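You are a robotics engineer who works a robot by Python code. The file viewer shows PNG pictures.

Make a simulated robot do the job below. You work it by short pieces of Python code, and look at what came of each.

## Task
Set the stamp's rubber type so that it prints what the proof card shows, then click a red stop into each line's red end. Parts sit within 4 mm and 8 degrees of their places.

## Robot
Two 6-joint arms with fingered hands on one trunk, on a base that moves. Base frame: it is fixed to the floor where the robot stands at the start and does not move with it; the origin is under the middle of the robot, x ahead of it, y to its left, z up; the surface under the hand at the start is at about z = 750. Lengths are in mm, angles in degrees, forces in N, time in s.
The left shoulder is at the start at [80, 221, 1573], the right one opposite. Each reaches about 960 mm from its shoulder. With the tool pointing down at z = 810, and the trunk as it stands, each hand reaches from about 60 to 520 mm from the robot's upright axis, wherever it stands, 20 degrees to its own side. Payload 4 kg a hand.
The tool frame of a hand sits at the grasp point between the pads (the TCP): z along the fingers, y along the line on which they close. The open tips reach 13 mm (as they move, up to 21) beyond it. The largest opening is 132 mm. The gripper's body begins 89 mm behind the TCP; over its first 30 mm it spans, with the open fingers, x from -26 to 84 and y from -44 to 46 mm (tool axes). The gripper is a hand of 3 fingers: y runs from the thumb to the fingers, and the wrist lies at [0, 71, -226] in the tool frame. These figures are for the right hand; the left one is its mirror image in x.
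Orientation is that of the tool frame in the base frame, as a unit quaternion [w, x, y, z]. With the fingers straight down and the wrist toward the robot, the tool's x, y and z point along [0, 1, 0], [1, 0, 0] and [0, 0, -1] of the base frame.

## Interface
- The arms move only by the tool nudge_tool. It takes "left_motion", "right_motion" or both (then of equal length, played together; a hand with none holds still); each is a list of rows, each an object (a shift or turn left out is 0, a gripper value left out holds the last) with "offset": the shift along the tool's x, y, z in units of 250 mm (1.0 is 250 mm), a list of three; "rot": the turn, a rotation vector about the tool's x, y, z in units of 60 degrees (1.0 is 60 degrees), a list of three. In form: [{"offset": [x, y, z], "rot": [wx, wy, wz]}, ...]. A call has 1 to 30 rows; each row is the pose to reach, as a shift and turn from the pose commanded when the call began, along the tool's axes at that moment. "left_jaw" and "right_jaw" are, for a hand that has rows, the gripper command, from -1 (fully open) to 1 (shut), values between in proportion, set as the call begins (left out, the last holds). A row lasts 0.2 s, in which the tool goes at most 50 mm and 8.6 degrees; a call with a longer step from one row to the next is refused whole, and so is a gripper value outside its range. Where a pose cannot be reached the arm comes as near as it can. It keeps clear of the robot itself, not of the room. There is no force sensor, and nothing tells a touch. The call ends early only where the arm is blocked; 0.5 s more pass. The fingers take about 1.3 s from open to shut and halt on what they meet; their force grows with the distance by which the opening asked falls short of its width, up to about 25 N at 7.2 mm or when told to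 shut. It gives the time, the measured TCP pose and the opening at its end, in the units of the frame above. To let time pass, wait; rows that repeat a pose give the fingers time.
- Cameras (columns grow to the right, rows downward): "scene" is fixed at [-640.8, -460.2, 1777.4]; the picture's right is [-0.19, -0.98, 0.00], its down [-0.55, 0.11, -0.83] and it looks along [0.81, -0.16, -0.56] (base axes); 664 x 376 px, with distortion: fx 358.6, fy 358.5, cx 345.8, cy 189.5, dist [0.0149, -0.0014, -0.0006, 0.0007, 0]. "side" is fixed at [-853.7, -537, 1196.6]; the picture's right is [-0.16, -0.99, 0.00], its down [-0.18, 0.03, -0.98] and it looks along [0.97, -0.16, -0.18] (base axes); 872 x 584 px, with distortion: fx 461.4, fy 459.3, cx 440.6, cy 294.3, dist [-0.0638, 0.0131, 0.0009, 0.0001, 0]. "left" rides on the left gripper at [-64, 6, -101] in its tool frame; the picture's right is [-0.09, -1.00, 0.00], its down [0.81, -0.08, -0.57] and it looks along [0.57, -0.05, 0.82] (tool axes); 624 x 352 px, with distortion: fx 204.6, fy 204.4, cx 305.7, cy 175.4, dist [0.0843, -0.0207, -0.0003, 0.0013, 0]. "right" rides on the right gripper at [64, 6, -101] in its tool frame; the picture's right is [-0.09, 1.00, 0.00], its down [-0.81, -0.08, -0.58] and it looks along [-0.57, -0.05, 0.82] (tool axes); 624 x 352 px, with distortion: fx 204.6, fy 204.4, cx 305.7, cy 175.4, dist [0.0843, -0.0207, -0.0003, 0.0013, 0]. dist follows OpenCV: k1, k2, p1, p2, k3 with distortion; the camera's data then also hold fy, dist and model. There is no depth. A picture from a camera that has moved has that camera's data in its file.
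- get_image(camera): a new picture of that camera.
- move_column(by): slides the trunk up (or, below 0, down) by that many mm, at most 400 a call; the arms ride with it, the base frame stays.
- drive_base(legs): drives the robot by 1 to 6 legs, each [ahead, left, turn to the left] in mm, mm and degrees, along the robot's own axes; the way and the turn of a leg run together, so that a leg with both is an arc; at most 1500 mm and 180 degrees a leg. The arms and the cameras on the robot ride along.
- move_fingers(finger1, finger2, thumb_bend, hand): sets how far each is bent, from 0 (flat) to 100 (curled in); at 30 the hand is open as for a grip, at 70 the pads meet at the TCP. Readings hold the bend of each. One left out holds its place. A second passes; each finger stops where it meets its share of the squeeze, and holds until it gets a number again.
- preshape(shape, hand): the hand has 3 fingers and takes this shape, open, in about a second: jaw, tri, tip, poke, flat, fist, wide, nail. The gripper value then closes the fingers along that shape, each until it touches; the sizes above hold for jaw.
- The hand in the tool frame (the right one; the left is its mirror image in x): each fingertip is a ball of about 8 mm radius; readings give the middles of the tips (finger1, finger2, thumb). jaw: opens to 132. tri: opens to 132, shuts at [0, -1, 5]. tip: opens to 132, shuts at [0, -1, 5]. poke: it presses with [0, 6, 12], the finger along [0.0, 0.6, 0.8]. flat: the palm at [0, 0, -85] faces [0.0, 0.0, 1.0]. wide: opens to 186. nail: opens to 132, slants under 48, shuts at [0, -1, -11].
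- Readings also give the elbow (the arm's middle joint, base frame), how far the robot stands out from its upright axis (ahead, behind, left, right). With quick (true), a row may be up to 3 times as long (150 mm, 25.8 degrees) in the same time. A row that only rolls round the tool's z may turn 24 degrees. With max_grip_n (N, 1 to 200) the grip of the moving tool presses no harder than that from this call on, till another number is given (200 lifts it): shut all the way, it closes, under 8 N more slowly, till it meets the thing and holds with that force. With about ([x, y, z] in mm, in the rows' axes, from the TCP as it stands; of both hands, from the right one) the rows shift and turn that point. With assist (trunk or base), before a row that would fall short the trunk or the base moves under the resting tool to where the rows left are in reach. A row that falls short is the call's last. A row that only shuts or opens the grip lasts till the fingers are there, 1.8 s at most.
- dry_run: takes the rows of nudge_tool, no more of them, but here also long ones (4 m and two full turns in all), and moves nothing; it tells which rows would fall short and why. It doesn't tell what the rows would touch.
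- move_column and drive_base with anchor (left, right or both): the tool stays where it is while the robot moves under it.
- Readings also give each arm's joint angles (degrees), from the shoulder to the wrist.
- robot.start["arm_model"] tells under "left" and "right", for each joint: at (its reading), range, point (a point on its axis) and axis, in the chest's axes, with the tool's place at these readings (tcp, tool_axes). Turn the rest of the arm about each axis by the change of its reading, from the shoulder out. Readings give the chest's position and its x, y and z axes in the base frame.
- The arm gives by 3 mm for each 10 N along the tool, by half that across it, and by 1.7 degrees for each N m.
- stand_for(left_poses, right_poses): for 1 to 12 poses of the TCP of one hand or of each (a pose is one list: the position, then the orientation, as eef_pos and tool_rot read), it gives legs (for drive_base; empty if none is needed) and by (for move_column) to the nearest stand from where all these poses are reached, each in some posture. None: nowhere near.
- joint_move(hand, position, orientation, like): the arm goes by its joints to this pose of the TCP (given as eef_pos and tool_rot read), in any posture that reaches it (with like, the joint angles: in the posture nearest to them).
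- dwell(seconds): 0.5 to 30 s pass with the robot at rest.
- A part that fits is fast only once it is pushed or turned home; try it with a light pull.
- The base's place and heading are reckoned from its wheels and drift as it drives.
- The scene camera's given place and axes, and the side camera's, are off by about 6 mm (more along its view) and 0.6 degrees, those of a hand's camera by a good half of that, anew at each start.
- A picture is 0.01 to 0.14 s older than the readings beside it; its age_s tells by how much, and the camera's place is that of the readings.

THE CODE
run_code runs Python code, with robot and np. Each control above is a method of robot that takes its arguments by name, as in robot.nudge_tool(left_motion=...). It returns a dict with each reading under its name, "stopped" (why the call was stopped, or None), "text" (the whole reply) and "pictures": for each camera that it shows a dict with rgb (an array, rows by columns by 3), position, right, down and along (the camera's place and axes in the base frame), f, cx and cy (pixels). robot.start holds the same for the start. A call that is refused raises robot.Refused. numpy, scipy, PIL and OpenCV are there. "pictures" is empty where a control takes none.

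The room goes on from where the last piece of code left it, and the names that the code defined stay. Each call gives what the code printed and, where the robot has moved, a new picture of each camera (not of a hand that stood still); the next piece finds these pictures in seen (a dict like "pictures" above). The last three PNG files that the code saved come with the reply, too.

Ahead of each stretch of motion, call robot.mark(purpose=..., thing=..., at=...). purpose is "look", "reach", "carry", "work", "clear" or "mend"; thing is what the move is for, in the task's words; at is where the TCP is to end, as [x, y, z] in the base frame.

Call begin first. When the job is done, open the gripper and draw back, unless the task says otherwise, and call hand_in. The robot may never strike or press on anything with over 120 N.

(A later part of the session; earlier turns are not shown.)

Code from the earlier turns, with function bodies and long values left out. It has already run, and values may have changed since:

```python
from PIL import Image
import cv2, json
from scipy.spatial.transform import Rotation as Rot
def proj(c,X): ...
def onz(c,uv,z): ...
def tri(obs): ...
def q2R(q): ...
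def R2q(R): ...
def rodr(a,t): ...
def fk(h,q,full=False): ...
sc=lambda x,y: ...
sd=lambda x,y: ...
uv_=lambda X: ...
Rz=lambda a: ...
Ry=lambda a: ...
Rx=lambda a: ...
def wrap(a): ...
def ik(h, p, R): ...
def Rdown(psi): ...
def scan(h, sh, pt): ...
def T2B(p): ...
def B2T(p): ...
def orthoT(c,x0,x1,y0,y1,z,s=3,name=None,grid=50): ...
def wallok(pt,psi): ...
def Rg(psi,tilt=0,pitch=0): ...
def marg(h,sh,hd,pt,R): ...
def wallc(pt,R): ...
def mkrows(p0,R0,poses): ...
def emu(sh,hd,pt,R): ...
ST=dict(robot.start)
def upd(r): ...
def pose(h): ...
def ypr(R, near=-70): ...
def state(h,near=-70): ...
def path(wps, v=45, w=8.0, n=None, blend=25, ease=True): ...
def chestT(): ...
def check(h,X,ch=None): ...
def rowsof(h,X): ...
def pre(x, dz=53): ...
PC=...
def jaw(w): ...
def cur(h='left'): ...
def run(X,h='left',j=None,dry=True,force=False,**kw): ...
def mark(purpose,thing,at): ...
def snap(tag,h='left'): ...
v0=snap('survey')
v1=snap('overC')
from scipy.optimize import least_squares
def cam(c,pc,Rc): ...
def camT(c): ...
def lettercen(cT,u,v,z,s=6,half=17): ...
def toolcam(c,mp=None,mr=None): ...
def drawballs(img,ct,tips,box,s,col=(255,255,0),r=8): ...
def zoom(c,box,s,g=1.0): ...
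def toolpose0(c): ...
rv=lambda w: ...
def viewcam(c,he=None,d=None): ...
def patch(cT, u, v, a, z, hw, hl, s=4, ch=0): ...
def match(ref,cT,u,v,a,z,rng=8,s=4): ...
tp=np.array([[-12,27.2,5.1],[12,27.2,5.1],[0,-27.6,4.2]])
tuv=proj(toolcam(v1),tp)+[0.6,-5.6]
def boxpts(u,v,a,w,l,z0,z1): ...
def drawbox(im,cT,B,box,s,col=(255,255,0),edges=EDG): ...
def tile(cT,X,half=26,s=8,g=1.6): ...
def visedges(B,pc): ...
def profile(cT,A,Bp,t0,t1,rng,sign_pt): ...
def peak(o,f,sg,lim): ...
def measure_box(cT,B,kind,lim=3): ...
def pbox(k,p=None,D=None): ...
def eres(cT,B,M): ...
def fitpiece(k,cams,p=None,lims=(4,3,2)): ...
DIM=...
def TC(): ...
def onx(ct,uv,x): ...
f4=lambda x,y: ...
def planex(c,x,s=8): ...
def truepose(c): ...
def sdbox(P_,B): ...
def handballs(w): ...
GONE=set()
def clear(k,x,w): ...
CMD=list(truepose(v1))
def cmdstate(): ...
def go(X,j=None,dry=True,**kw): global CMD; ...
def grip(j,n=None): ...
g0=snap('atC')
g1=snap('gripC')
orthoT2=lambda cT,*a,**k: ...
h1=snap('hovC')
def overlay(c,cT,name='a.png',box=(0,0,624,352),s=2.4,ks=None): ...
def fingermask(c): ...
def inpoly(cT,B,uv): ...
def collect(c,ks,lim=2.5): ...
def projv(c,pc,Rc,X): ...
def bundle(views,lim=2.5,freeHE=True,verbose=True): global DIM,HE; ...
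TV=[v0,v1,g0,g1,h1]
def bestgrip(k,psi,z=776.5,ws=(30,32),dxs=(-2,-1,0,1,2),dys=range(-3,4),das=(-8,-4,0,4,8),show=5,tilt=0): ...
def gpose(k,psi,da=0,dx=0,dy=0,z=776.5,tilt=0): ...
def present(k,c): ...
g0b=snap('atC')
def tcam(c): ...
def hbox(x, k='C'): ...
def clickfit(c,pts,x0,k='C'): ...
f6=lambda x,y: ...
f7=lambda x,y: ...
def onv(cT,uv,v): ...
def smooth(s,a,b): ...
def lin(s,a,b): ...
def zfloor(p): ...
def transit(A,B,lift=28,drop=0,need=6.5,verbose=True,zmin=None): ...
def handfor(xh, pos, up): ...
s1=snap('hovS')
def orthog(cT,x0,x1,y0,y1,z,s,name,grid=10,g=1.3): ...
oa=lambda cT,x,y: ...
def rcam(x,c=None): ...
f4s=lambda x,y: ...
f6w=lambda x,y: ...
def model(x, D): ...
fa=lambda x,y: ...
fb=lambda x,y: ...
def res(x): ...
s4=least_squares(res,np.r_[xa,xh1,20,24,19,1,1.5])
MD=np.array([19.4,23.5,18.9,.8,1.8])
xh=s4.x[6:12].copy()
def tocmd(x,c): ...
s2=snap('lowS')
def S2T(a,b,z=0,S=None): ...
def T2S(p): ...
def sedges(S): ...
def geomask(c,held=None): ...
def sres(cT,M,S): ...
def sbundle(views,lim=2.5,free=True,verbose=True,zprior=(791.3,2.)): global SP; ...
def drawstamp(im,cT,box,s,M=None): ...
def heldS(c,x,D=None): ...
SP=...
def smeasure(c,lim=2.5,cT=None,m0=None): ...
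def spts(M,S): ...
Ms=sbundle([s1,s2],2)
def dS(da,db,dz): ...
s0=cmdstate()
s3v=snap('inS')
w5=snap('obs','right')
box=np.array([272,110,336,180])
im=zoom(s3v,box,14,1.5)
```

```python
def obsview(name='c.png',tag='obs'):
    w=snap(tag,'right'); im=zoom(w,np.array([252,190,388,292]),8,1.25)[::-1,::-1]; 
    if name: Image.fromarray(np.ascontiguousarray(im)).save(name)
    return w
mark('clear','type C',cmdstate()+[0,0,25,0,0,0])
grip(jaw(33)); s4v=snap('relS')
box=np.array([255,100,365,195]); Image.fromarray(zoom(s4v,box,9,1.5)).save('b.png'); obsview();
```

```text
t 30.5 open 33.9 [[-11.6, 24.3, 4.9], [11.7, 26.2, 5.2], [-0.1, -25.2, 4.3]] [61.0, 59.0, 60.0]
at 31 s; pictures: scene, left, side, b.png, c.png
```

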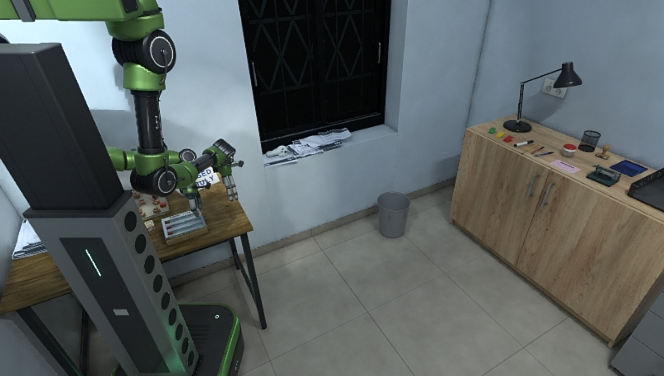

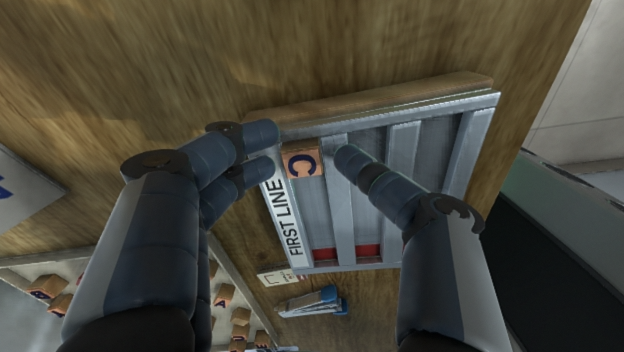

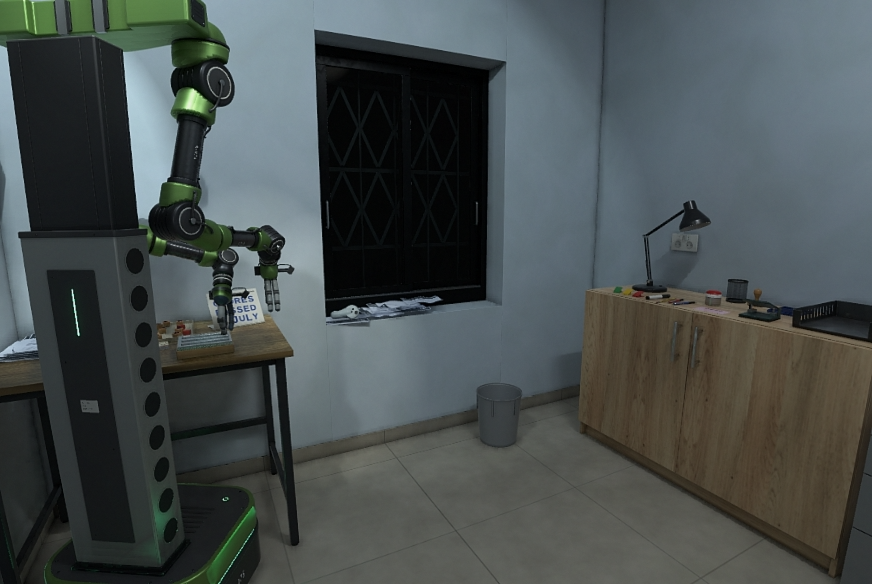

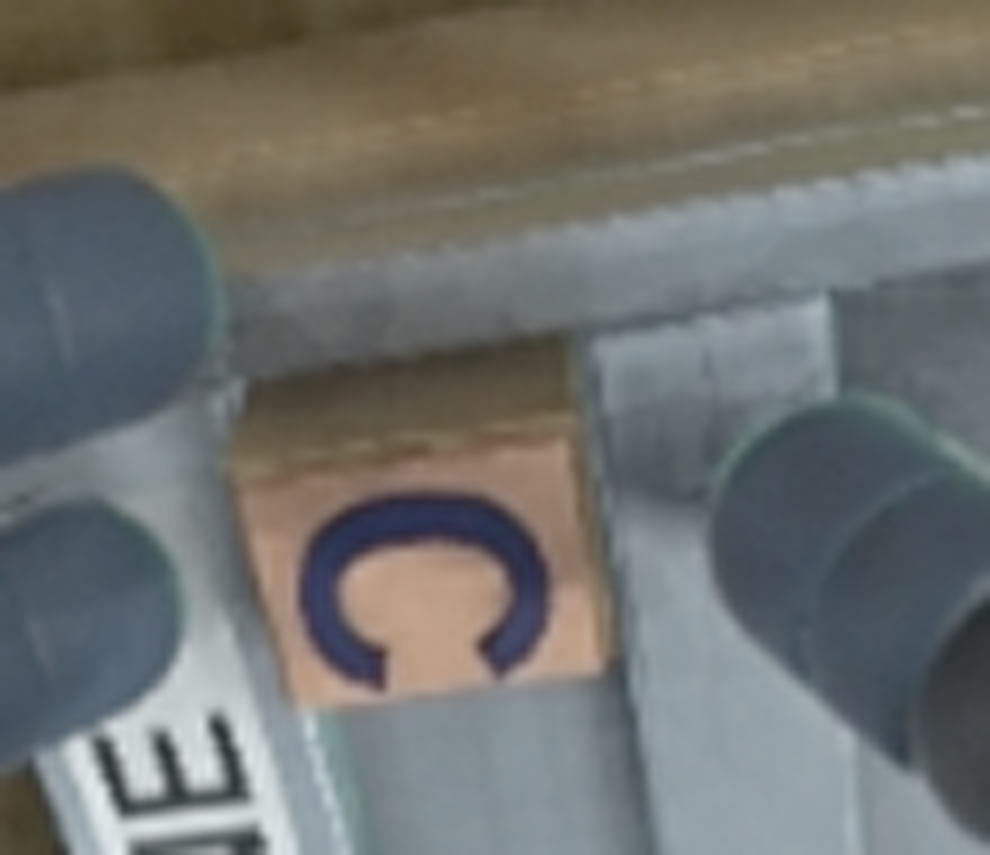

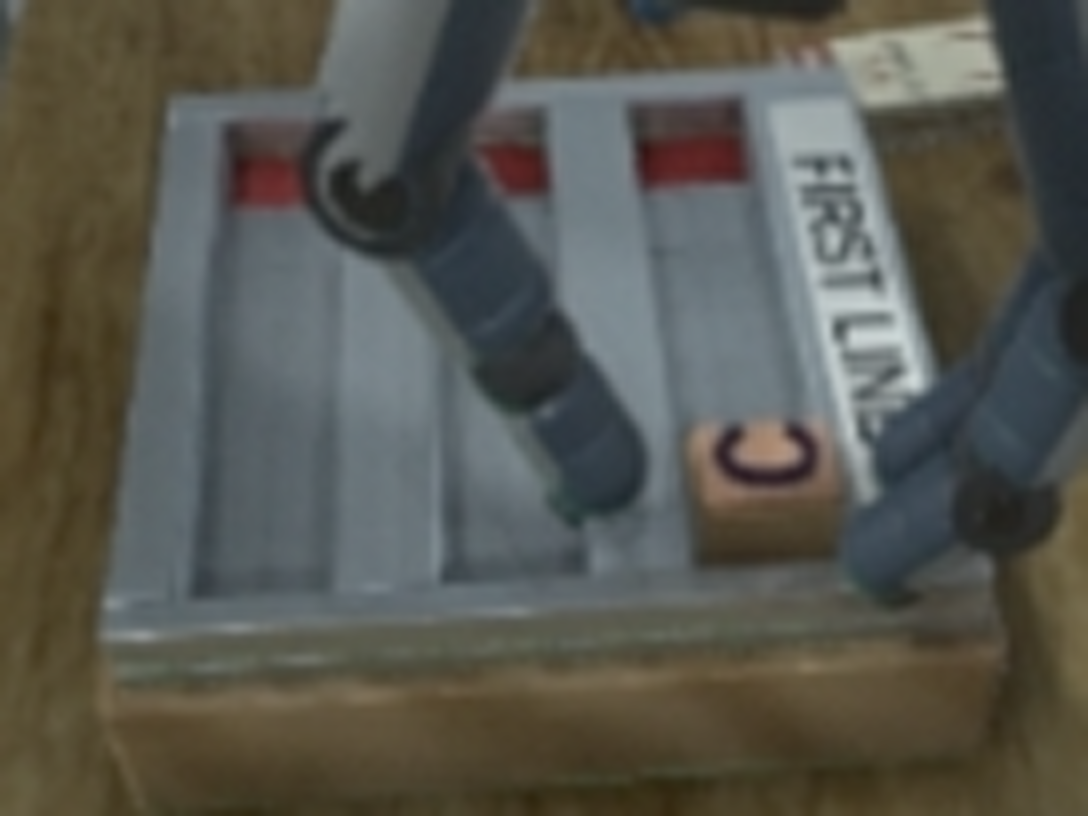

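```python
def md(k):
    if k[0]=='r': return MDR
    if k=='sp': return MDS
    return MD
MDR=np.array([18.,23.5,15.6,0,0.01]); MDS=np.array([19.4,23.5,16.5,0,0.01])
def tipmask(c,r=8.8):
    ct=tcam(c); m=np.zeros((352,624),np.uint8)
    for t,x in zip(np.array(c['tips']),(-12,12,0)):
        H=handballs(2*(abs(t[1])-8.3)); H=H[np.abs(H[:,0]-x)<1][:12]
        if x==12: continue
        for b in H:
            d=b[:3]-ct['position']; d/=np.linalg.norm(d); a=np.cross(d,[0,0,1.]); a/=np.linalg.norm(a); e=np.cross(d,a); th=np.linspace(0,6.28,20)
            cv2.fillConvexPoly(m,cv2.convexHull(np.int32(proj(ct,b[:3]+(b[3]+r-8)*(np.outer(np.cos(th),a)+np.outer(np.sin(th),e))))),1)
    return m
def measure_close(c,x,k,lim,skip=()):
    ct=tcam(c); D=md(k); Pm=model(x,D); cen=proj(ct,Pm.mean(0)); ctop=proj(ct,Pm[8:].mean(0)); mk=tipmask(c); M=[]
    E=[(8,11,'sil',3,'far'),(9,10,'top',3,'near'),(1,2,'sil',3,'bot'),(1,5,'sil',1,'v'),(2,6,'sil',1,'v'),(4,5,'sil',3,'side'),(7,6,'sil',3,'side')]
    for i,j,ty,n_,nm in E:
        if nm in skip: continue
        for q in range(n_):
            t0,t1=.1+.8*q/n_,.1+.8*(q+1)/n_; uv=proj(ct,Pm[i]+(Pm[j]-Pm[i])*np.linspace(t0,t1,5)[:,None])
            if mk[np.int32(uv[:,1]+.5),np.int32(uv[:,0]+.5)].any(): continue
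            pq=profile(ct,Pm[i],Pm[j],t0,t1,lim+2.5,cen if ty=='sil' else ctop)
            if pq is None: continue
            o,pr,n,t,Ln=pq
            if ty=='sil':
                f=(pr[:,0]-pr[:,1 if k[0]=='r' else 2])/(pr.sum(1).mean()+15); xx,g=peak(o,f,-1,lim)
                if xx is None or g<.018: continue
            else:
                xx,g=peak(o,pr[:,0]/pr[:,0].mean(),-1,lim)
                if xx is None or g<.04: continue
            M.append((i,j,t,n,proj(ct,Pm[i]+(Pm[j]-Pm[i])*t)+xx*n,ty,1.))
    return M
def fitclose(c,x0,k,sig=(3,2,.4,1,1,6),skip=(),lims=(4,2.5,1.75),verbose=True):
    x=np.array(x0,float); ct=tcam(c)
    for lim in lims:
        M=measure_close(c,x,k,lim,skip)
        def res(y):
            e=eres(ct,model(y,md(k)),M)/.3; return np.r_[np.sign(e)*np.sqrt(4*np.log1p(e*e/4)),(y-x0)/np.array(sig)]
        s_=least_squares(res,x); x=s_.x
    c['M']=M
    if verbose: print('in hand',x.round(2),'n',len(M),'rms',np.sqrt(np.mean(eres(ct,model(x,md(k)),M)**2)).round(2))
    return x
def closeview(c,x,k,stamp=False,s=8,box=(258,108,358,198)):
    box=np.array(box); im=zoom(c,box,s,1.5)
    if stamp: drawstamp(im,viewcam(c),box,s)
    if x is not None: drawbox(im,tcam(c),model(x,md(k)),box,s,edges=[(1,2),(1,5),(2,6),(4,5),(6,7),(8,9),(9,10),(10,11),(11,8)])
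    for m in c.get('M',[]): cv2.circle(im,tuple(np.int32((m[4]+.5-box[:2])*s)),2,(255,0,0),-1)
    return im
x_a=fitclose(g0b,s4.x[:6],'C',sig=(3,2,.4,.2,.2,6)); x_b=fitclose(s2,xh,'C'); print(xh)
s4v['held']=model(xh,MD); sbundle([s4v],2.5,free=False)
xq=xh.copy(); xq[2]+=2.2; x_c=fitclose(s4v,xq,'C',sig=(1,2,2,.3,.3,6),skip=('bot',)); print(heldS(s4v,x_c)[[0,1,2,3,8]])
Image.fromarray(np.hstack([closeview(g0b,x_a,'C',s=5),closeview(s2,x_b,'C',s=5),closeview(s4v,x_c,'C',True,s=5)])).save('a.png')
# S and H glyphs, upright?
out=[np.uint8(255*(np.clip(patch(viewcam(c),*PC[k],DIM['zt']+1,13,14,11,None),0,255)/255)**(1/1.6)) for c,k in ((h1,'S3'),(g0b,'S3'),(h1,'S2'),(v0,'H'),(v0,'O'))]
Image.fromarray(np.vstack([np.hstack(out),np.hstack([o[::-1,::-1] for o in out])])).save('b.png')
```

```text
in hand [  3.18   2.05   1.39  -0.06   0.12 -11.08] n 17 rms 0.6
in hand [  4.13   2.     0.74   1.26   1.19 -16.76] n 7 rms 0.13
[  3.85   2.39   0.88   1.17   0.48 -15.31]
 [50] rms 0.19 sd z 0.0 [ 0.25  0.69  0.51  0.06 -0.01 -0.01]
in hand [  4.64   1.59   2.59   1.25   0.61 -15.36] n 14 rms 0.21
[[ 53.01 -50.65  -5.55]
 [ 52.96 -70.04  -5.75]
 [ 29.46 -69.99  -5.48]
 [ 29.51 -50.6   -5.27]
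 [ 52.42 -51.64  13.35]]
at 31 s; pictures: a.png, b.png
```

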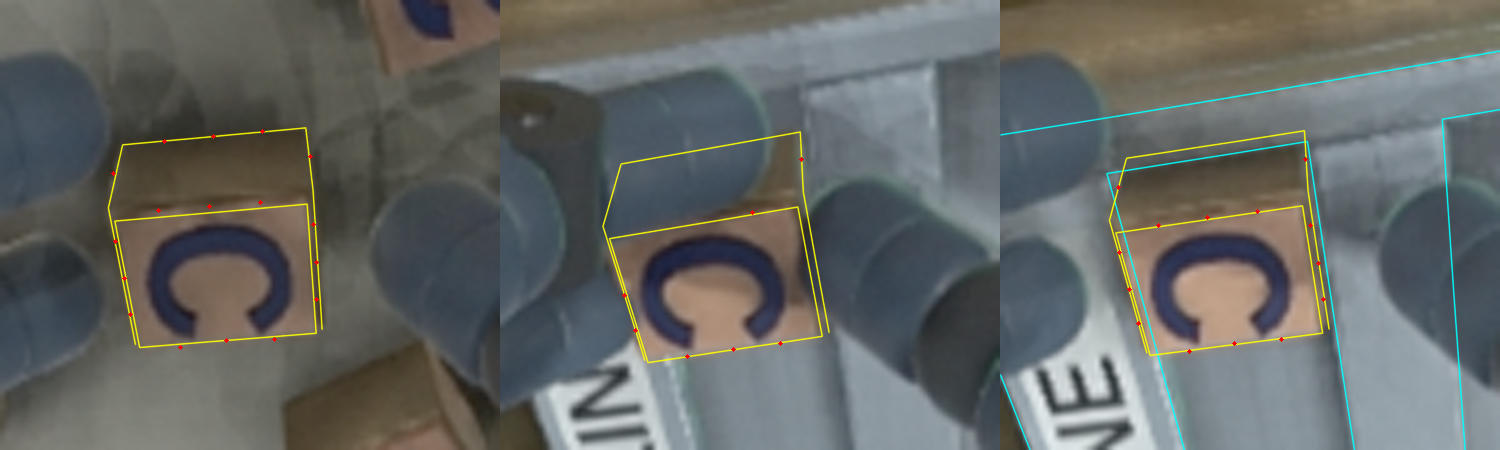

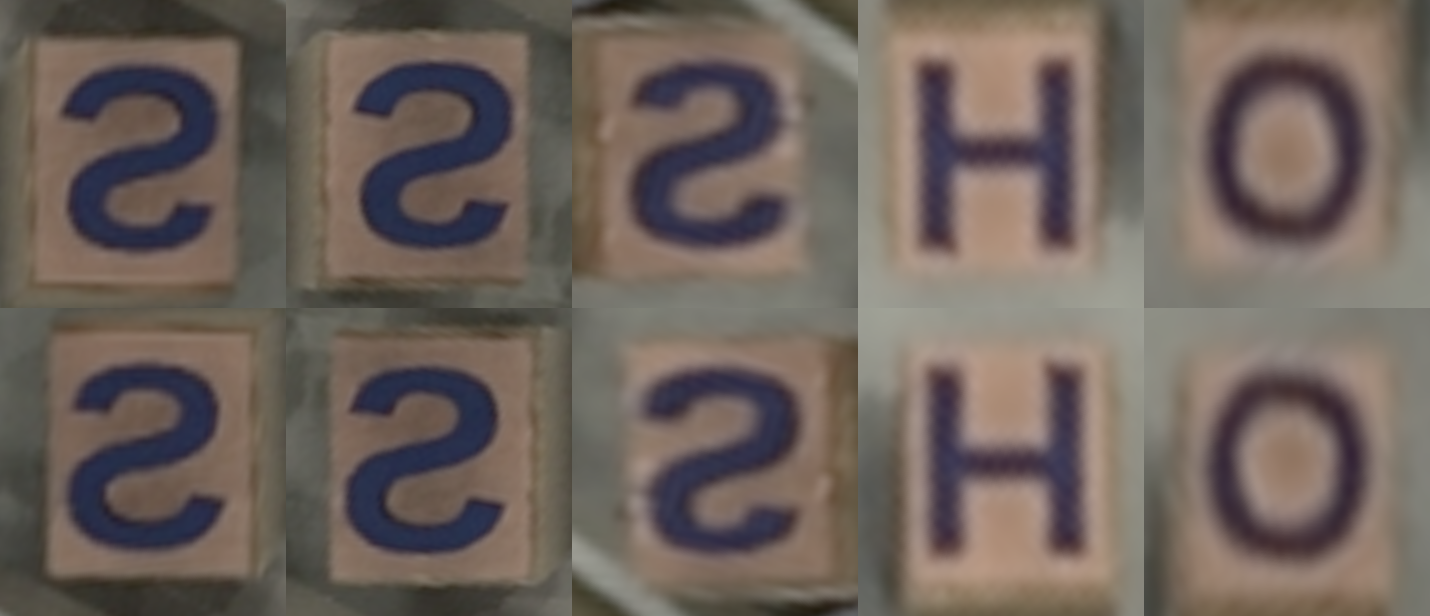

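```python
PC['S3'][2]-=180
SLOT={}; PLB={}
def slotbox(a,b,k):
    D=md(k); c=S2T(a,b); return boxpts(c[0],c[1],SP['yaw'],D[0],D[1],SP['z']-SP['dep'],SP['z']-SP['dep']+D[2]+(1.5 if D[3] else 0))
SLOT['C']=(41.2,-60.3); PLB['C']=slotbox(*SLOT['C'],'C')
def zempty(p):
    dst=max(abs(p[0]-660)-85,abs(p[1]+220)-90,0)
    return 803+(828-803)*(1-smooth(dst,45,110))
NAME=lambda k:'red stop' if k[0]=='r' else 'blank spacer' if k=='sp' else 'type '+k[0]
def approach(k,psi,da=0,dx=0,dy=0,z=776.8,tilt=0,w=33,zh=803,lift=22):
    global CUR
    CUR=dict(k=k,psi=psi,da=da,dx=dx,dy=dy,z=z,tilt=tilt,w=w)
    G=gpose(k,psi,da,dx,dy,z,tilt); Hh=G.copy(); Hh[2]=zh
    mark('reach',NAME(k),G)
    go(transit(cmdstate(),Hh,lift=lift,zmin=zempty),j=jaw(w))
    return lookpiece()
def lookpiece():
    k=CUR['k']; c=snap('hov'+k); c['skip']=tuple(GONE); cT=viewcam(c)
    # localise the camera on the mapped pieces, then fit the wanted piece afresh
    ks=[j for j in PC if j not in GONE]
    for lim in (3,2):
        Ms=collect(c,ks,lim); Bs={j:pbox(j) for j in Ms}
        def res(d):
            ct=viewcam(c,None,d); e=np.concatenate([eres(ct,Bs[j],M) for j,M in Ms.items()]+[np.zeros(1)])/.6
            return np.r_[np.sign(e)*np.sqrt(4*np.log1p(e*e/4)),d/[.55,.55,.55,.1,.1,.1]]
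        c['d']=least_squares(res,c.get('d',np.zeros(6))).x
    cT=viewcam(c); p,n,e=fitpiece(k,[cT]); print(k,'moved',(p-PC[k]).round(1),'n',n,'rms',round(e,2),'true-cmd',(truepose(c)[0]-CMD[0]).round(1),'d',c['d'])
    CUR['ok']=n>=6 and e<.7 and np.hypot(*(p-PC[k])[:2])<3
    if CUR['ok']: CUR['psi']+=wrap(p[2]-PC[k][2]); PC[k]=list(p)
    CUR['view']=c; TV.append(c)
    overlay(c,cT,box=(180,50,440,250),s=4.5); return c
c=approach('H',113.2); obsview();
```

```text
transit (0, 1, 0, 0) margin 21.5 wall 158 rows 19
t 34.8 rows 19 margin 21 read-cmd [ 0.7 -1.   1.   0.2  0.1  0.2] open 34.5 chest 1537.0
H moved [ 0.1 -0.2  1.4] n 13 rms 0.35 true-cmd [-1.1 -0.4  1.6] d [-2.4   0.69  0.24 -0.07  0.01 -0.13]
at 35 s; pictures: scene, left, side, a.png, c.png
```

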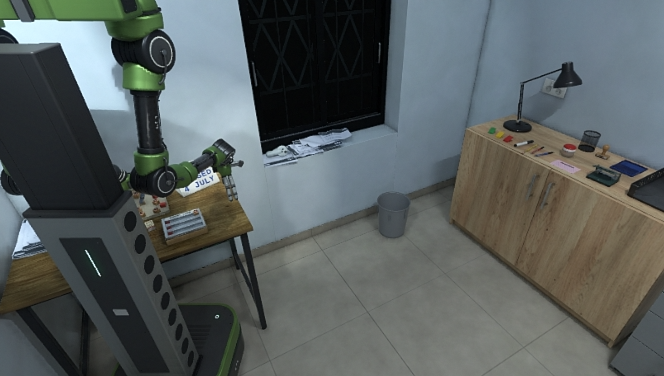

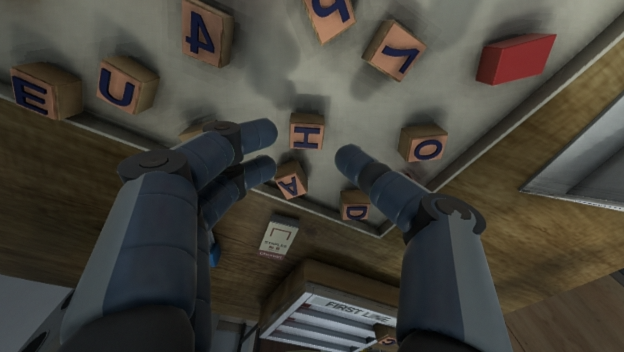

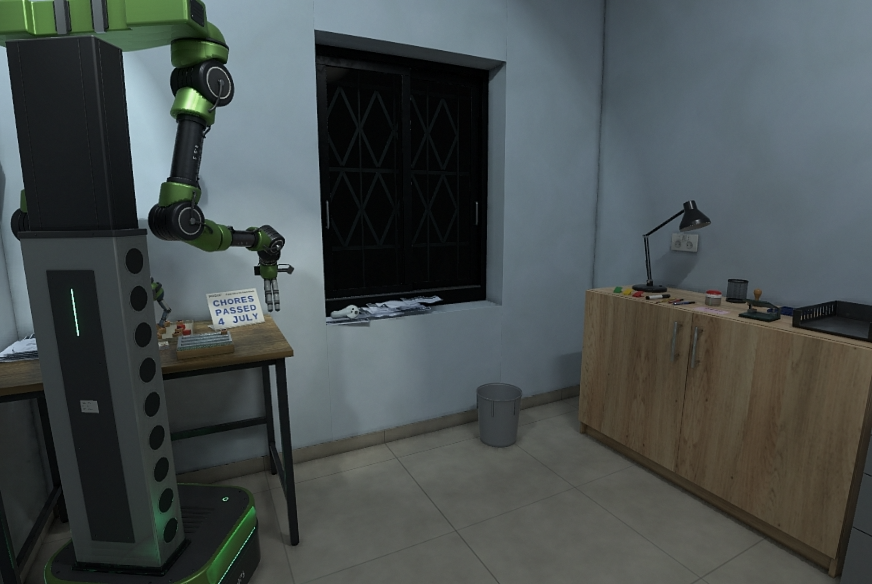

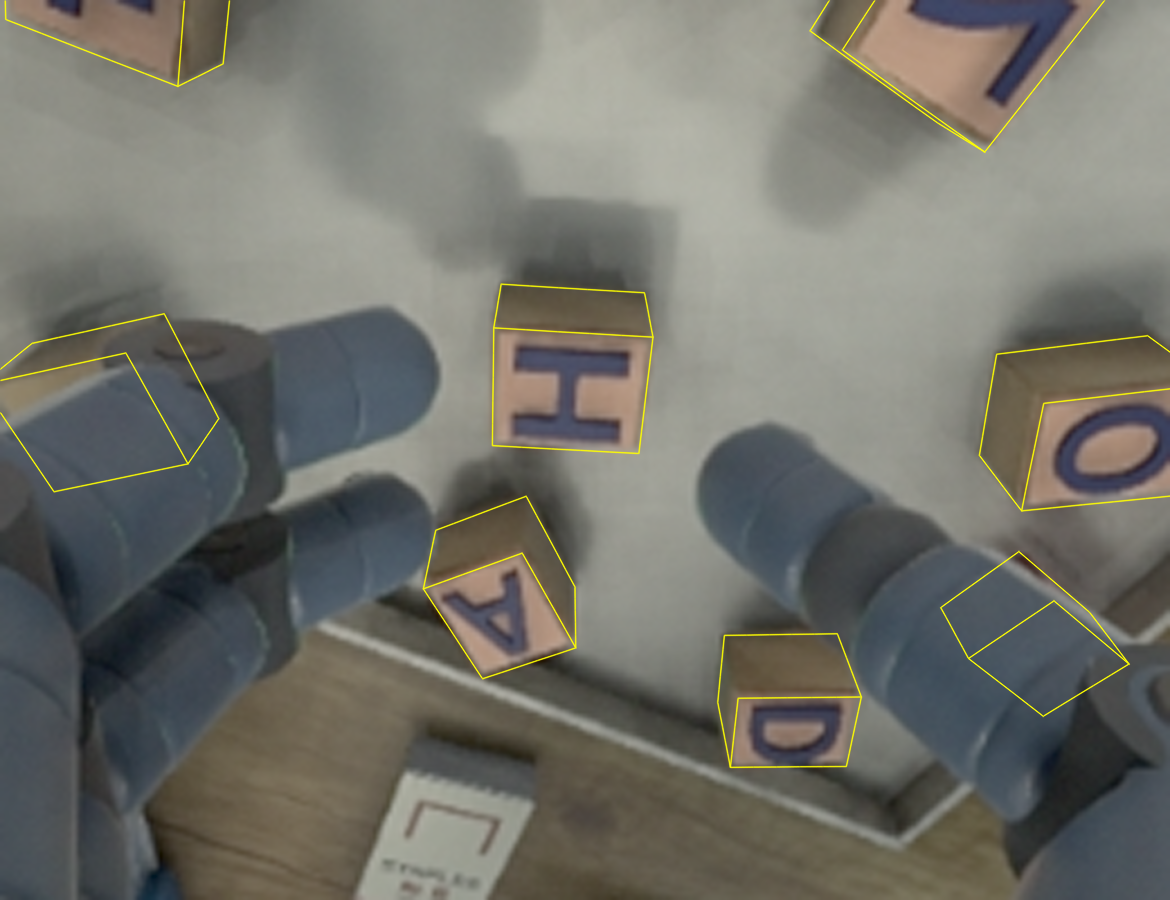

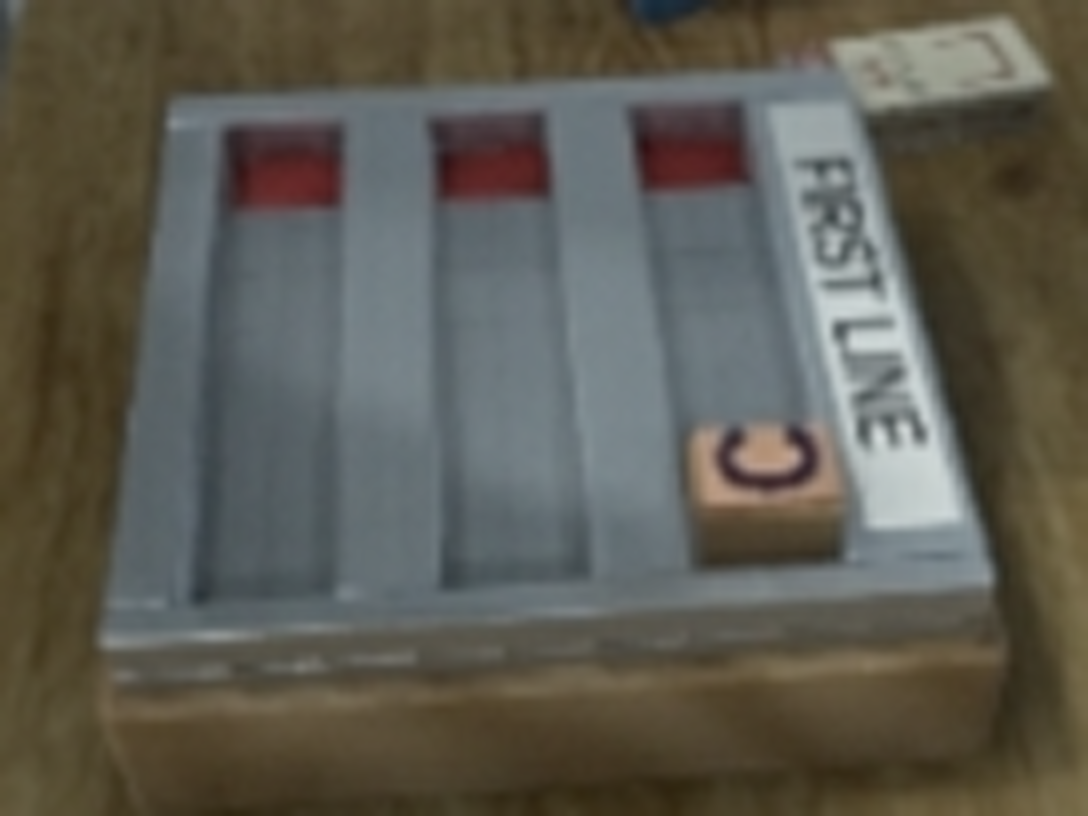

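```python
for c_ in (g0b,): c_['skip']=()
TV=[v0,v1,g0,g1,h1,g0b,CUR['view']]
bundle(TV,2.5); bundle(TV,2)
for c_ in TV: print(c_['tag'],c_['d'])
SV=[s1,s2,s3v,s4v]; sbundle(SV,2.5); sbundle(SV,2); PLB['C']=slotbox(*SLOT['C'],'C')
print(proj(tcam(v1),tp)-tuv)
print(truepose(CUR['view'])[0]-CMD[0],PC['H'])
```

```text
HE [ 4.4  -0.63  1.04 -0.24  0.27 -0.09] sd [0.5  0.48 1.4  0.07 0.07 0.16] n 1235 rms 0.4347096377668213
{'w': 19.14, 'l': 23.22, 'zf': 756.03, 'zt': 774.89, 'zs': 771.74, 'wr': 17.71, 'lr': 23.21, 'zr': 771.63} [0.08 0.09 1.42 1.41 1.44 0.26 0.26 1.43]
HE [ 4.48 -0.74  1.12 -0.25  0.26 -0.08] sd [0.5  0.48 1.4  0.07 0.07 0.16] n 1225 rms 0.4222302645064809
{'w': 19.12, 'l': 23.22, 'zf': 755.92, 'zt': 774.8, 'zs': 771.5, 'wr': 17.82, 'lr': 23.15, 'zr': 771.57} [0.08 0.09 1.42 1.41 1.44 0.24 0.26 1.43]
survey [-0.09 -0.04  0.08  0.02 -0.1  -0.04]
overC [ 0.19 -0.56 -0.36 -0.06  0.01 -0.01]
atC [ 0.23 -0.16 -0.18  0.03 -0.02  0.05]
gripC [ 0.1  -0.18 -0.04  0.06  0.03  0.04]
hovC [ 0.16  0.44  0.3  -0.05  0.11  0.07]
atC [-0.07  0.48  0.03  0.08  0.03  0.03]
hovH [-0.52  0.02  0.17 -0.07 -0.   -0.13]
{'u': 657.48, 'v': -223.94, 'yaw': 0.86, 'z': 791.18, 'pitch': 41.81, 'cw': 25.51, 'cl': 140.84, 'aF': 77.34, 'aN': -65.35, 'bR': -77.63, 'bL': 80.59, 'dep': 6.6} [48, 41, 39, 43] rms 0.21 sd z 1.37 [ 0.17  0.4   0.48  0.05  0.   -0.  ]
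{'u': 657.51, 'v': -224.02, 'yaw': 0.87, 'z': 791.26, 'pitch': 41.81, 'cw': 25.5, 'cl': 140.74, 'aF': 77.29, 'aN': -65.39, 'bR': -77.58, 'bL': 80.53, 'dep': 6.9} [47, 44, 46, 49] rms 0.15 sd z 1.36 [ 0.18  0.38  0.53  0.04  0.01 -0.  ]
[[-1.9  -2.26]
 [-1.7  -0.45]
 [ 0.96 -0.56]]
[ 0.75 -1.04  1.57] [np.float64(893.1448950075714), np.float64(-54.31314673040215), np.float64(114.54800845615019)]
at 35 s; pictures: none, as the robot has not moved
```

```python
MD=np.array([19.3,23.4,18.9,.8,1.8])
def toolx(k,c,psi):
    # the tray piece's pose in the tool frame of view c
    p,R=truepose(c); u,v,a=PC[k]; top=np.array([u,v,pbox(k)[4,2]]); a=psi+wrap(2*(a-psi))/2
    return np.r_[R.T@(top-p),np.degrees(Rot.from_matrix(R.T@Rdown(a)).as_rotvec())]
def pick(ztool=1.3,force=10,close=True):
    k=CUR['k']; c=CUR['view']; assert CUR['ok']
    G=gpose(k,CUR['psi'],CUR['da'],CUR['dx'],CUR['dy'],pbox(k)[4,2]+ztool,CUR['tilt']); print('clearance',clear(k,G,ST['left_grip_width']))
    Gc=tocmd(G,c); s0=cmdstate(); mid=Gc.copy(); mid[2]=s0[2]-9
    go(path([s0,np.r_[mid,12],np.r_[Gc,10]]))
    a=snap('at'+k); viewcam(a); a['d']=np.r_[G[:3]-a['p0'],np.degrees(Rot.from_matrix(Rg(*G[3:6])@a['R0'].T).as_rotvec())]
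    x0=toolx(k,a,G[3]); xa=fitclose(a,x0,k,sig=(3,3,.3,.15,.15,6)); CUR.update(xa=xa,at=a)
    ims=[closeview(a,xa,k,s=7)]
    good=len(a['M'])>=7 and np.abs(xa-x0)[:2].max()<1.6 and abs(xa[5]-x0[5])<3.5
    if good and close: ims.append(shut(force))
    else: print('NOT CLOSED',x0)
    Image.fromarray(np.hstack(ims)).save('a.png')
def shut(force=10):
    k=CUR['k']; xa=CUR['xa']; grip(1,force); b=snap('grip'+k); T=np.array(b['tips'])
    x0=xa.copy()
    if abs(T[0,1]-T[1,1])<4: x0[1]=(T[:2,1].mean()+T[2,1])/2+.4
    CUR['xh']=fitclose(b,x0,k,sig=(2,1,.4,.7,.7,4)); CUR['gv']=b; return closeview(b,CUR['xh'],k,s=7)
pick()
```

```text
clearance ('sp', 16.6)
t 36.2 rows 4 margin 47 read-cmd [ 0.1 -0.3  1.7  0.1  0.  -0.3] open 34.5 chest 1537.0
in hand [ 0.42 -1.11  1.47  0.01  0.12  0.6 ] n 14 rms 0.39
t 37.8 open 19.8 [[-11.6, 12.4, 4.0], [11.5, 18.0, 4.6], [-0.6, -15.6, 3.0]] [67.0, 64.0, 64.0]
in hand [ 0.64 -1.1   1.54  0.1   0.27  6.77] n 2 rms 0.12
at 38 s; pictures: scene, left, side, a.png
```

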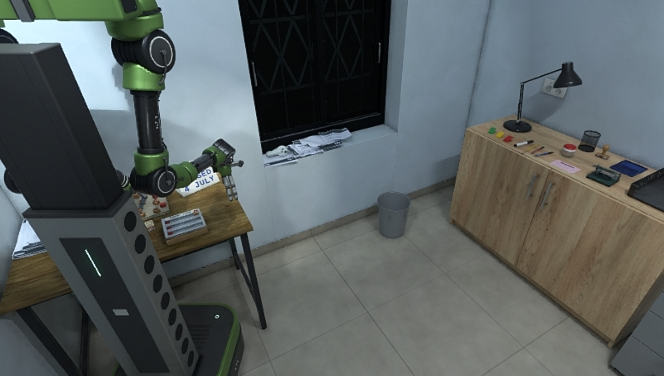

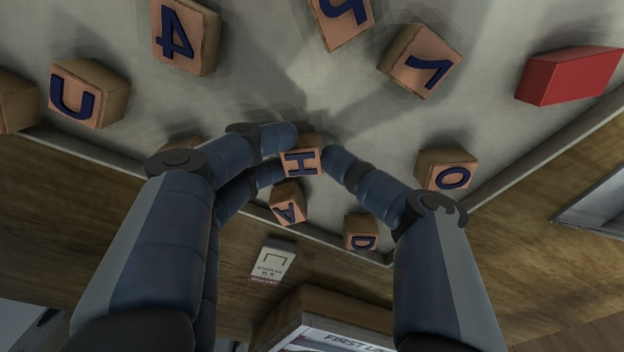

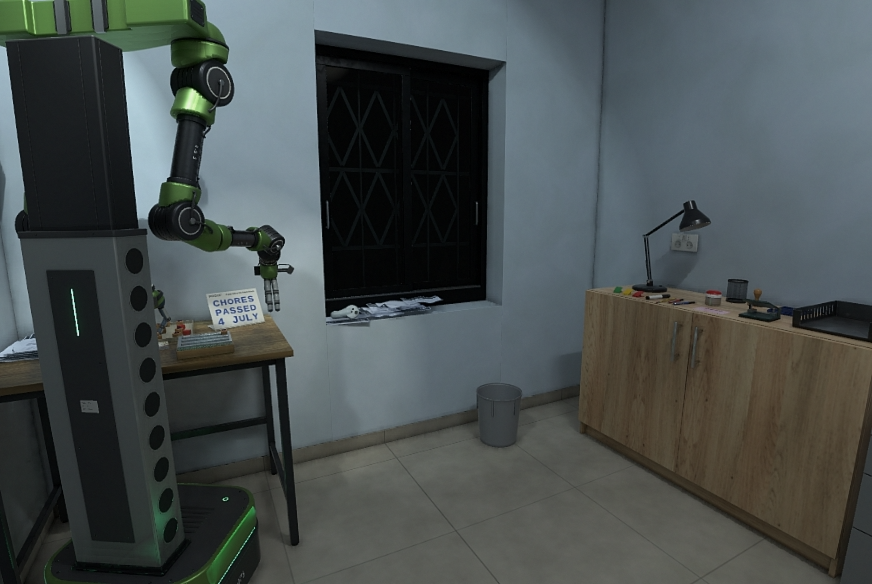

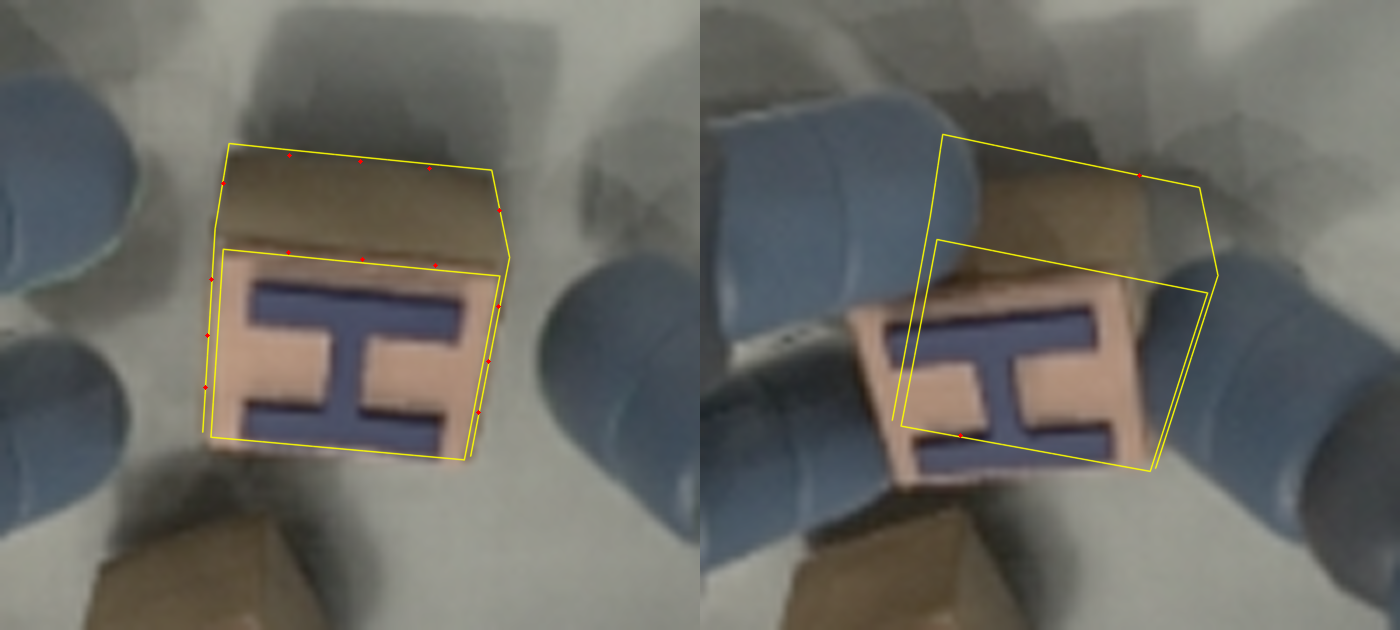

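```python
def tpatch(c,x,hw,hl,s=4,dz=-.8):
    y=hl-(np.arange(int(2*hl*s))+.5)/s; xx=-hw+(np.arange(int(2*hw*s))+.5)/s; Y,X_=np.meshgrid(y,xx,indexing='ij')
    Pm=np.stack([X_,Y,np.full_like(Y,dz)],-1)@rv(x[3:]).T+x[:3]; uv=proj(tcam(c),Pm).astype(np.float32)
    return cv2.remap(np.asarray(c['rgb']).astype(np.float32),uv[...,0],uv[...,1],cv2.INTER_CUBIC)
def coarse(b,xa,k,a=None):
    best=(-9,None)
    if k[0] not in 'rs':
        ref=tpatch(a,xa,7.5,9.5)
        for dr in np.arange(-24,24.1,1):
            x=xa.copy(); x[5]+=dr; big=tpatch(b,x,7.5+8,9.5+8); R_=cv2.matchTemplate(big,ref,cv2.TM_CCOEFF_NORMED); i,j=np.unravel_index(np.argmax(R_),R_.shape)
            if R_[i,j]>best[0]: x[:3]+=rv(x[3:])@[j/4-8,8-i/4,0]; best=(R_[i,j],x)
    else:
        im=cv2.GaussianBlur(np.asarray(b['rgb']).astype(np.float32),(0,0),.7); f=(im[...,0]-im[...,1 if k[0]=='r' else 2])/(im.sum(-1)+15)
        sc_=np.clip((f-(.13 if k[0]=='r' else .085))*30,-1,1); sc_[tipmask(b,8.3)>0]=0; ct=tcam(b)
        for dr in np.arange(-22,22.1,2):
            for dx in np.arange(-5,5.1,.7):
                for dy in np.arange(-5,5.1,.7):
                    x=xa+[dx,dy,0,0,0,dr]; m=np.zeros((110,120),np.uint8); cv2.fillConvexPoly(m,cv2.convexHull(np.int32((proj(ct,model(x,md(k)))-[245,100])*8)),1,cv2.LINE_8,3)
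                    v=(sc_[100:210,245:365]*m).sum()/1500
                    if v>best[0]: best=(v,x)
    print('coarse',round(float(best[0]),2),best[1]); return best[1]
def inhand(b):
    k=CUR['k']; x0=coarse(b,CUR['xa'],k,CUR['at']); CUR['xh']=fitclose(b,x0,k,sig=(.8,.4,.4,1,1,1.),lims=(2.5,1.75)); CUR['gv']=b; return closeview(b,CUR['xh'],k,s=7)
def shut(force=10):
    grip(1,force); return inhand(snap('grip'+CUR['k']))
CUR['xa']=fitclose(CUR['at'],CUR['xa']+[.6,0,0,0,0,0],'H',sig=(3,3,.3,.15,.15,6),lims=(2.5,2))
Image.fromarray(np.hstack([closeview(CUR['at'],CUR['xa'],'H',s=7),inhand(CUR['gv'])])).save('a.png')
x=CUR['xh']; print((np.array(CUR['gv']['tips'])-x[:3])@rv(x[3:]))
```

```text
in hand [ 0.49 -1.12  1.61  0.01  0.23  0.58] n 14 rms 0.36
coarse 0.97 [  3.11   2.66   1.6    0.01   0.23 -12.42]
in hand [  3.18   2.23   1.64   0.13   0.06 -12.92] n 5 rms 0.15
[[-16.68   6.61   2.33]
 [  4.58  17.24   2.93]
 [  0.3  -18.22   1.4 ]]
at 38 s; pictures: a.png
```

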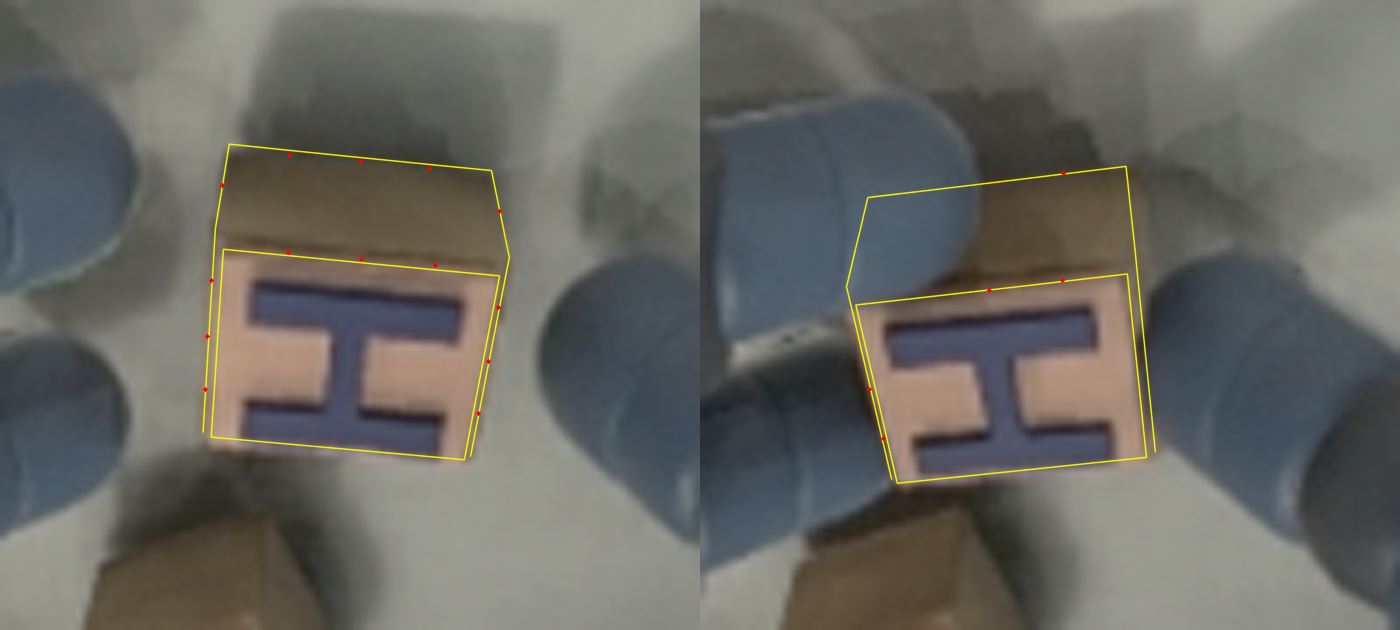

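```python
def measure_close(c,x,k,lim,skip=()):
    ct=tcam(c); D=md(k); Pm=model(x,D); cen=proj(ct,Pm[:8].mean(0)); ctop=proj(ct,Pm[8:].mean(0)); mk=tipmask(c,8.3); M=[]; pad=D[3]>0
    E=[(i,j,'sil') for i,j,ty in visedges(Pm[:8],ct['position']) if ty=='sil' and not(pad and {i,j}=={4,7})]
    E+=[(8,9,'pad'),(9,10,'pad'),(10,11,'pad'),(11,8,'pad')] if pad else [(5,6,'top')]
    for i,j,ty in E:
        if 'bot' in skip and max(i,j)<4: continue
        n_=int(np.clip(np.linalg.norm(np.diff(proj(ct,Pm[[i,j]]),axis=0))/7,1,5))
        for q in range(n_):
            t0,t1=.1+.8*q/n_,.1+.8*(q+1)/n_; uv=proj(ct,Pm[i]+(Pm[j]-Pm[i])*np.linspace(t0,t1,5)[:,None])
            if mk[np.int32(uv[:,1]+.5),np.int32(uv[:,0]+.5)].any(): continue
            pq=profile(ct,Pm[i],Pm[j],t0,t1,lim+2.5,cen if ty=='sil' else ctop)
            if pq is None: continue
            o,pr,n,t,Ln=pq; sm=pr.sum(1).mean()+15; wt=1.
            if ty=='sil': xx,g=peak(o,(pr[:,0]-pr[:,1 if k[0]=='r' else 2])/sm,-1,lim); thr=.013
            elif ty=='pad': xx,g=peak(o,(pr[:,0]-pr[:,1])/sm+(.12*pr[:,0]/sm if {i,j}!={8,11} else 0),-1,lim); thr=.008; wt=.7
            else: xx,g=peak(o,pr[:,0]/pr[:,0].mean(),-1,lim); thr=.03
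            if xx is None or g<thr: continue
            M.append((i,j,t,n,proj(ct,Pm[i]+(Pm[j]-Pm[i])*t)+xx*n,ty,wt))
    return M
def closeview(c,x,k,stamp=False,s=8,box=(258,108,358,198)):
    box=np.array(box); im=zoom(c,box,s,1.5)
    if stamp: drawstamp(im,viewcam(c),box,s)
    if x is not None:
        Pm=model(x,md(k)); drawbox(im,tcam(c),Pm,box,s,edges=[e[:2] for e in visedges(Pm[:8],tcam(c)['position']) if e[2]=='sil']+[(8,9),(9,10),(10,11),(11,8)])
    for m in c.get('M',[]): cv2.circle(im,tuple(np.int32((m[4]+.5-box[:2])*s)),2,(255,0,0),-1)
    return im
# sizes from the two free-standing close views
for it in range(2):
    xs=[fitclose(c_,x_,'H',sig=(3,3,.3,.15,.15,6),lims=(3,2)) for c_,x_ in ((CUR['at'],CUR['xa']),(g0b,x_a+[1.6,0,1.5,0,0,0]))]
    def res(y): return np.concatenate([eres(tcam(c_),model(y[5+6*i:11+6*i],y[:5]),c_['M'])/.3 for i,c_ in enumerate((CUR['at'],g0b))]+[(y-y0)/np.r_[.5,.5,.3,.5,.4,[3,3,.3,.15,.15,6]*2]])
    y0=np.r_[MD,np.ravel(xs)]; s5=least_squares(res,y0,loss='soft_l1'); MD=s5.x[:5].copy(); print(MD)
CUR['xa']=fitclose(CUR['at'],CUR['xa'],'H',sig=(3,3,.3,.15,.15,6),lims=(3,2))
def inhand(b):
    k=CUR['k']; x0=coarse(b,CUR['xa'],k,CUR['at']); CUR['xh']=fitclose(b,x0,k,sig=(.8,.4,.6,4,2,1.),lims=(4,2.5,1.75)); CUR['gv']=b; return closeview(b,CUR['xh'],k,s=7)
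Image.fromarray(np.hstack([closeview(CUR['at'],CUR['xa'],'H',s=7),inhand(CUR['gv'])])).save('a.png')
```

```text
in hand [ 0.68 -1.08  1.33  0.03  0.33  0.74] n 31 rms 0.57
in hand [  4.51   2.08   2.78  -0.06   0.22 -11.23] n 29 rms 0.44
[19.96 23.25 18.1   0.45  1.81]
in hand [ 0.77 -1.07  1.28  0.03  0.25  0.51] n 33 rms 0.17
in hand [  4.63   2.11   3.14  -0.07   0.15 -11.04] n 31 rms 0.23
[20.09 23.28 17.9   0.48  1.81]
in hand [ 0.79 -1.07  1.31  0.03  0.24  0.49] n 33 rms 0.16
coarse 0.97 [  3.42   2.7    1.3    0.03   0.24 -12.51]
in hand [  3.07   2.31   0.59   3.01  -1.39 -13.61] n 21 rms 0.24
at 38 s; pictures: a.png
```

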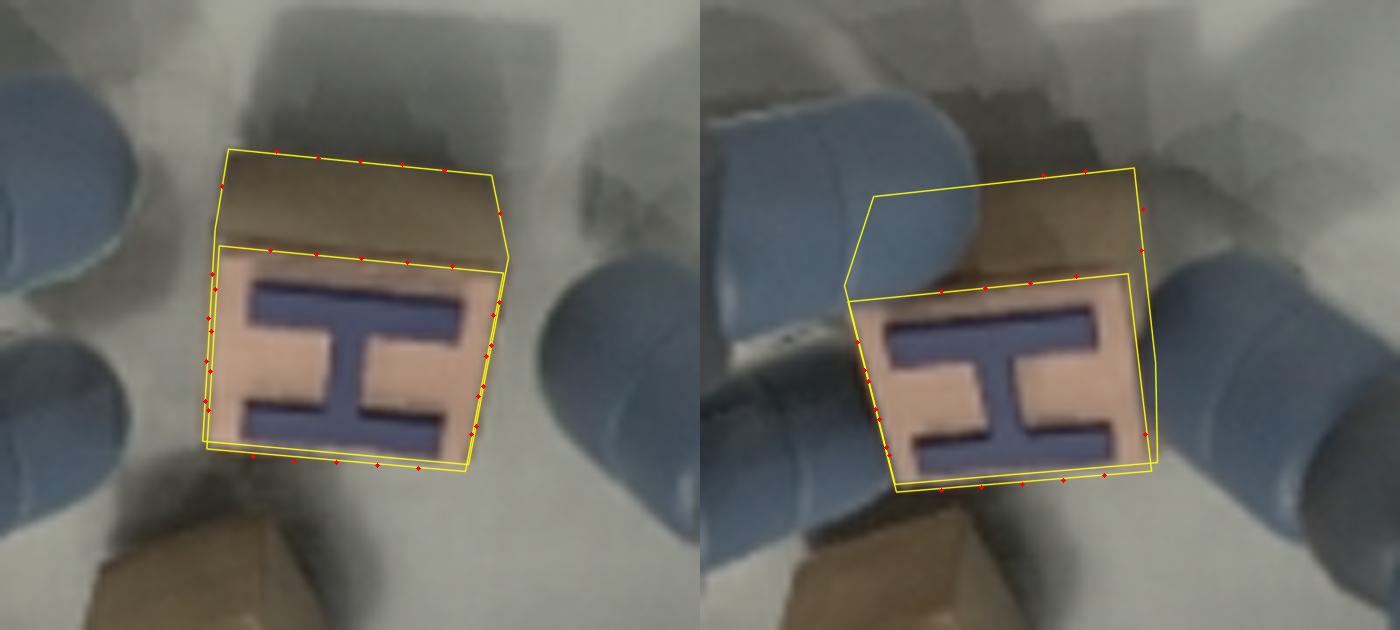

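```python
HP=18.9; WP=19.8
LINE={1:1,2:0,3:-1}
def hgt(k): return DIM['zr']-DIM['zf'] if k[0]=='r' else DIM['zs']-DIM['zf'] if k=='sp' else HP
def placepose(line,b,zb,up,xh=None):
    k=CUR['k']; xh=CUR['xh'] if xh is None else xh
    return handfor(xh,S2T(LINE[line]*SP['pitch'],b,zb+hgt(k)),up+SP['yaw'])
def heldpose(c):
    p,R=truepose(c); x=CUR['xh']; k=CUR['k']; Rp=R@rv(x[3:]); top=p+R@x[:3]; foot=T2S(top+Rp@[0,0,hgt(k)])
    return foot,ypr(Rz(-SP['yaw'])@Rp,CUR['up'])
def carry(line,b,up,zb=4.5):
    k=CUR['k']; CUR.update(line=line,b=b,up=up); T=placepose(line,b,zb,up)
    Tc=T.copy(); Tc[:3]-=BIAS.get(up,np.zeros(3))
    mark('carry',f'{NAME(k)} to line {line} of the stamp',placepose(line,b,-4,up))
    s0=cmdstate(); go(transit(s0,Tc,lift=811-s0[2],drop=max(836-Tc[2],0))); GONE.add(k)
    return lookslot()
def lookslot():
    k=CUR['k']; c=snap('low'+k); viewcam(c); c['held']=model(CUR['xh'],md(k)); c['placed']=list(PLB.values())
    x0=CUR['xh']; CUR['xh']=fitclose(c,x0,k,sig=(.5,.3,.4,1.5,1,.8),lims=(2.5,1.75))
    sbundle([c],3,free=False,verbose=False); Ms=sbundle([c],2,free=False); SV.append(c); CUR['low']=c
    BIAS[CUR['up']]=truepose(c)[0]-CMD[0]
    foot,ang=heldpose(c); print('foot a,b,z',foot-[LINE[CUR['line']]*SP['pitch'],0,0],'angles',ang-[CUR['up'],0,0],'true-cmd',BIAS[CUR['up']])
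    im=closeview(c,CUR['xh'],k,True,s=7,box=(215,85,405,215)); Image.fromarray(im).save('a.png'); obsview(); return c
BIAS={0:np.array([1.,0,1.])}
carry(1,-23,0);
```

```text
transit (0, 1, 0, 0) margin 19.8 wall 159 rows 22
t 42.8 rows 22 margin 19 read-cmd [ 0.  -0.8  1.6  0.3  0.1 -0. ] open 19.3 chest 1537.7
in hand [  3.02   1.38   0.76   2.27  -0.51 -14.79] n 21 rms 0.23
 [50] rms 0.25 sd z 0.0 [ 0.95 -0.35  0.57  0.03 -0.03  0.04]
foot a,b,z [ -0.54 -24.31   4.98] angles [ 1.46  0.74 -0.99] true-cmd [ 1.08 -1.74  1.69]
at 43 s; pictures: scene, left, side, a.png, c.png
```

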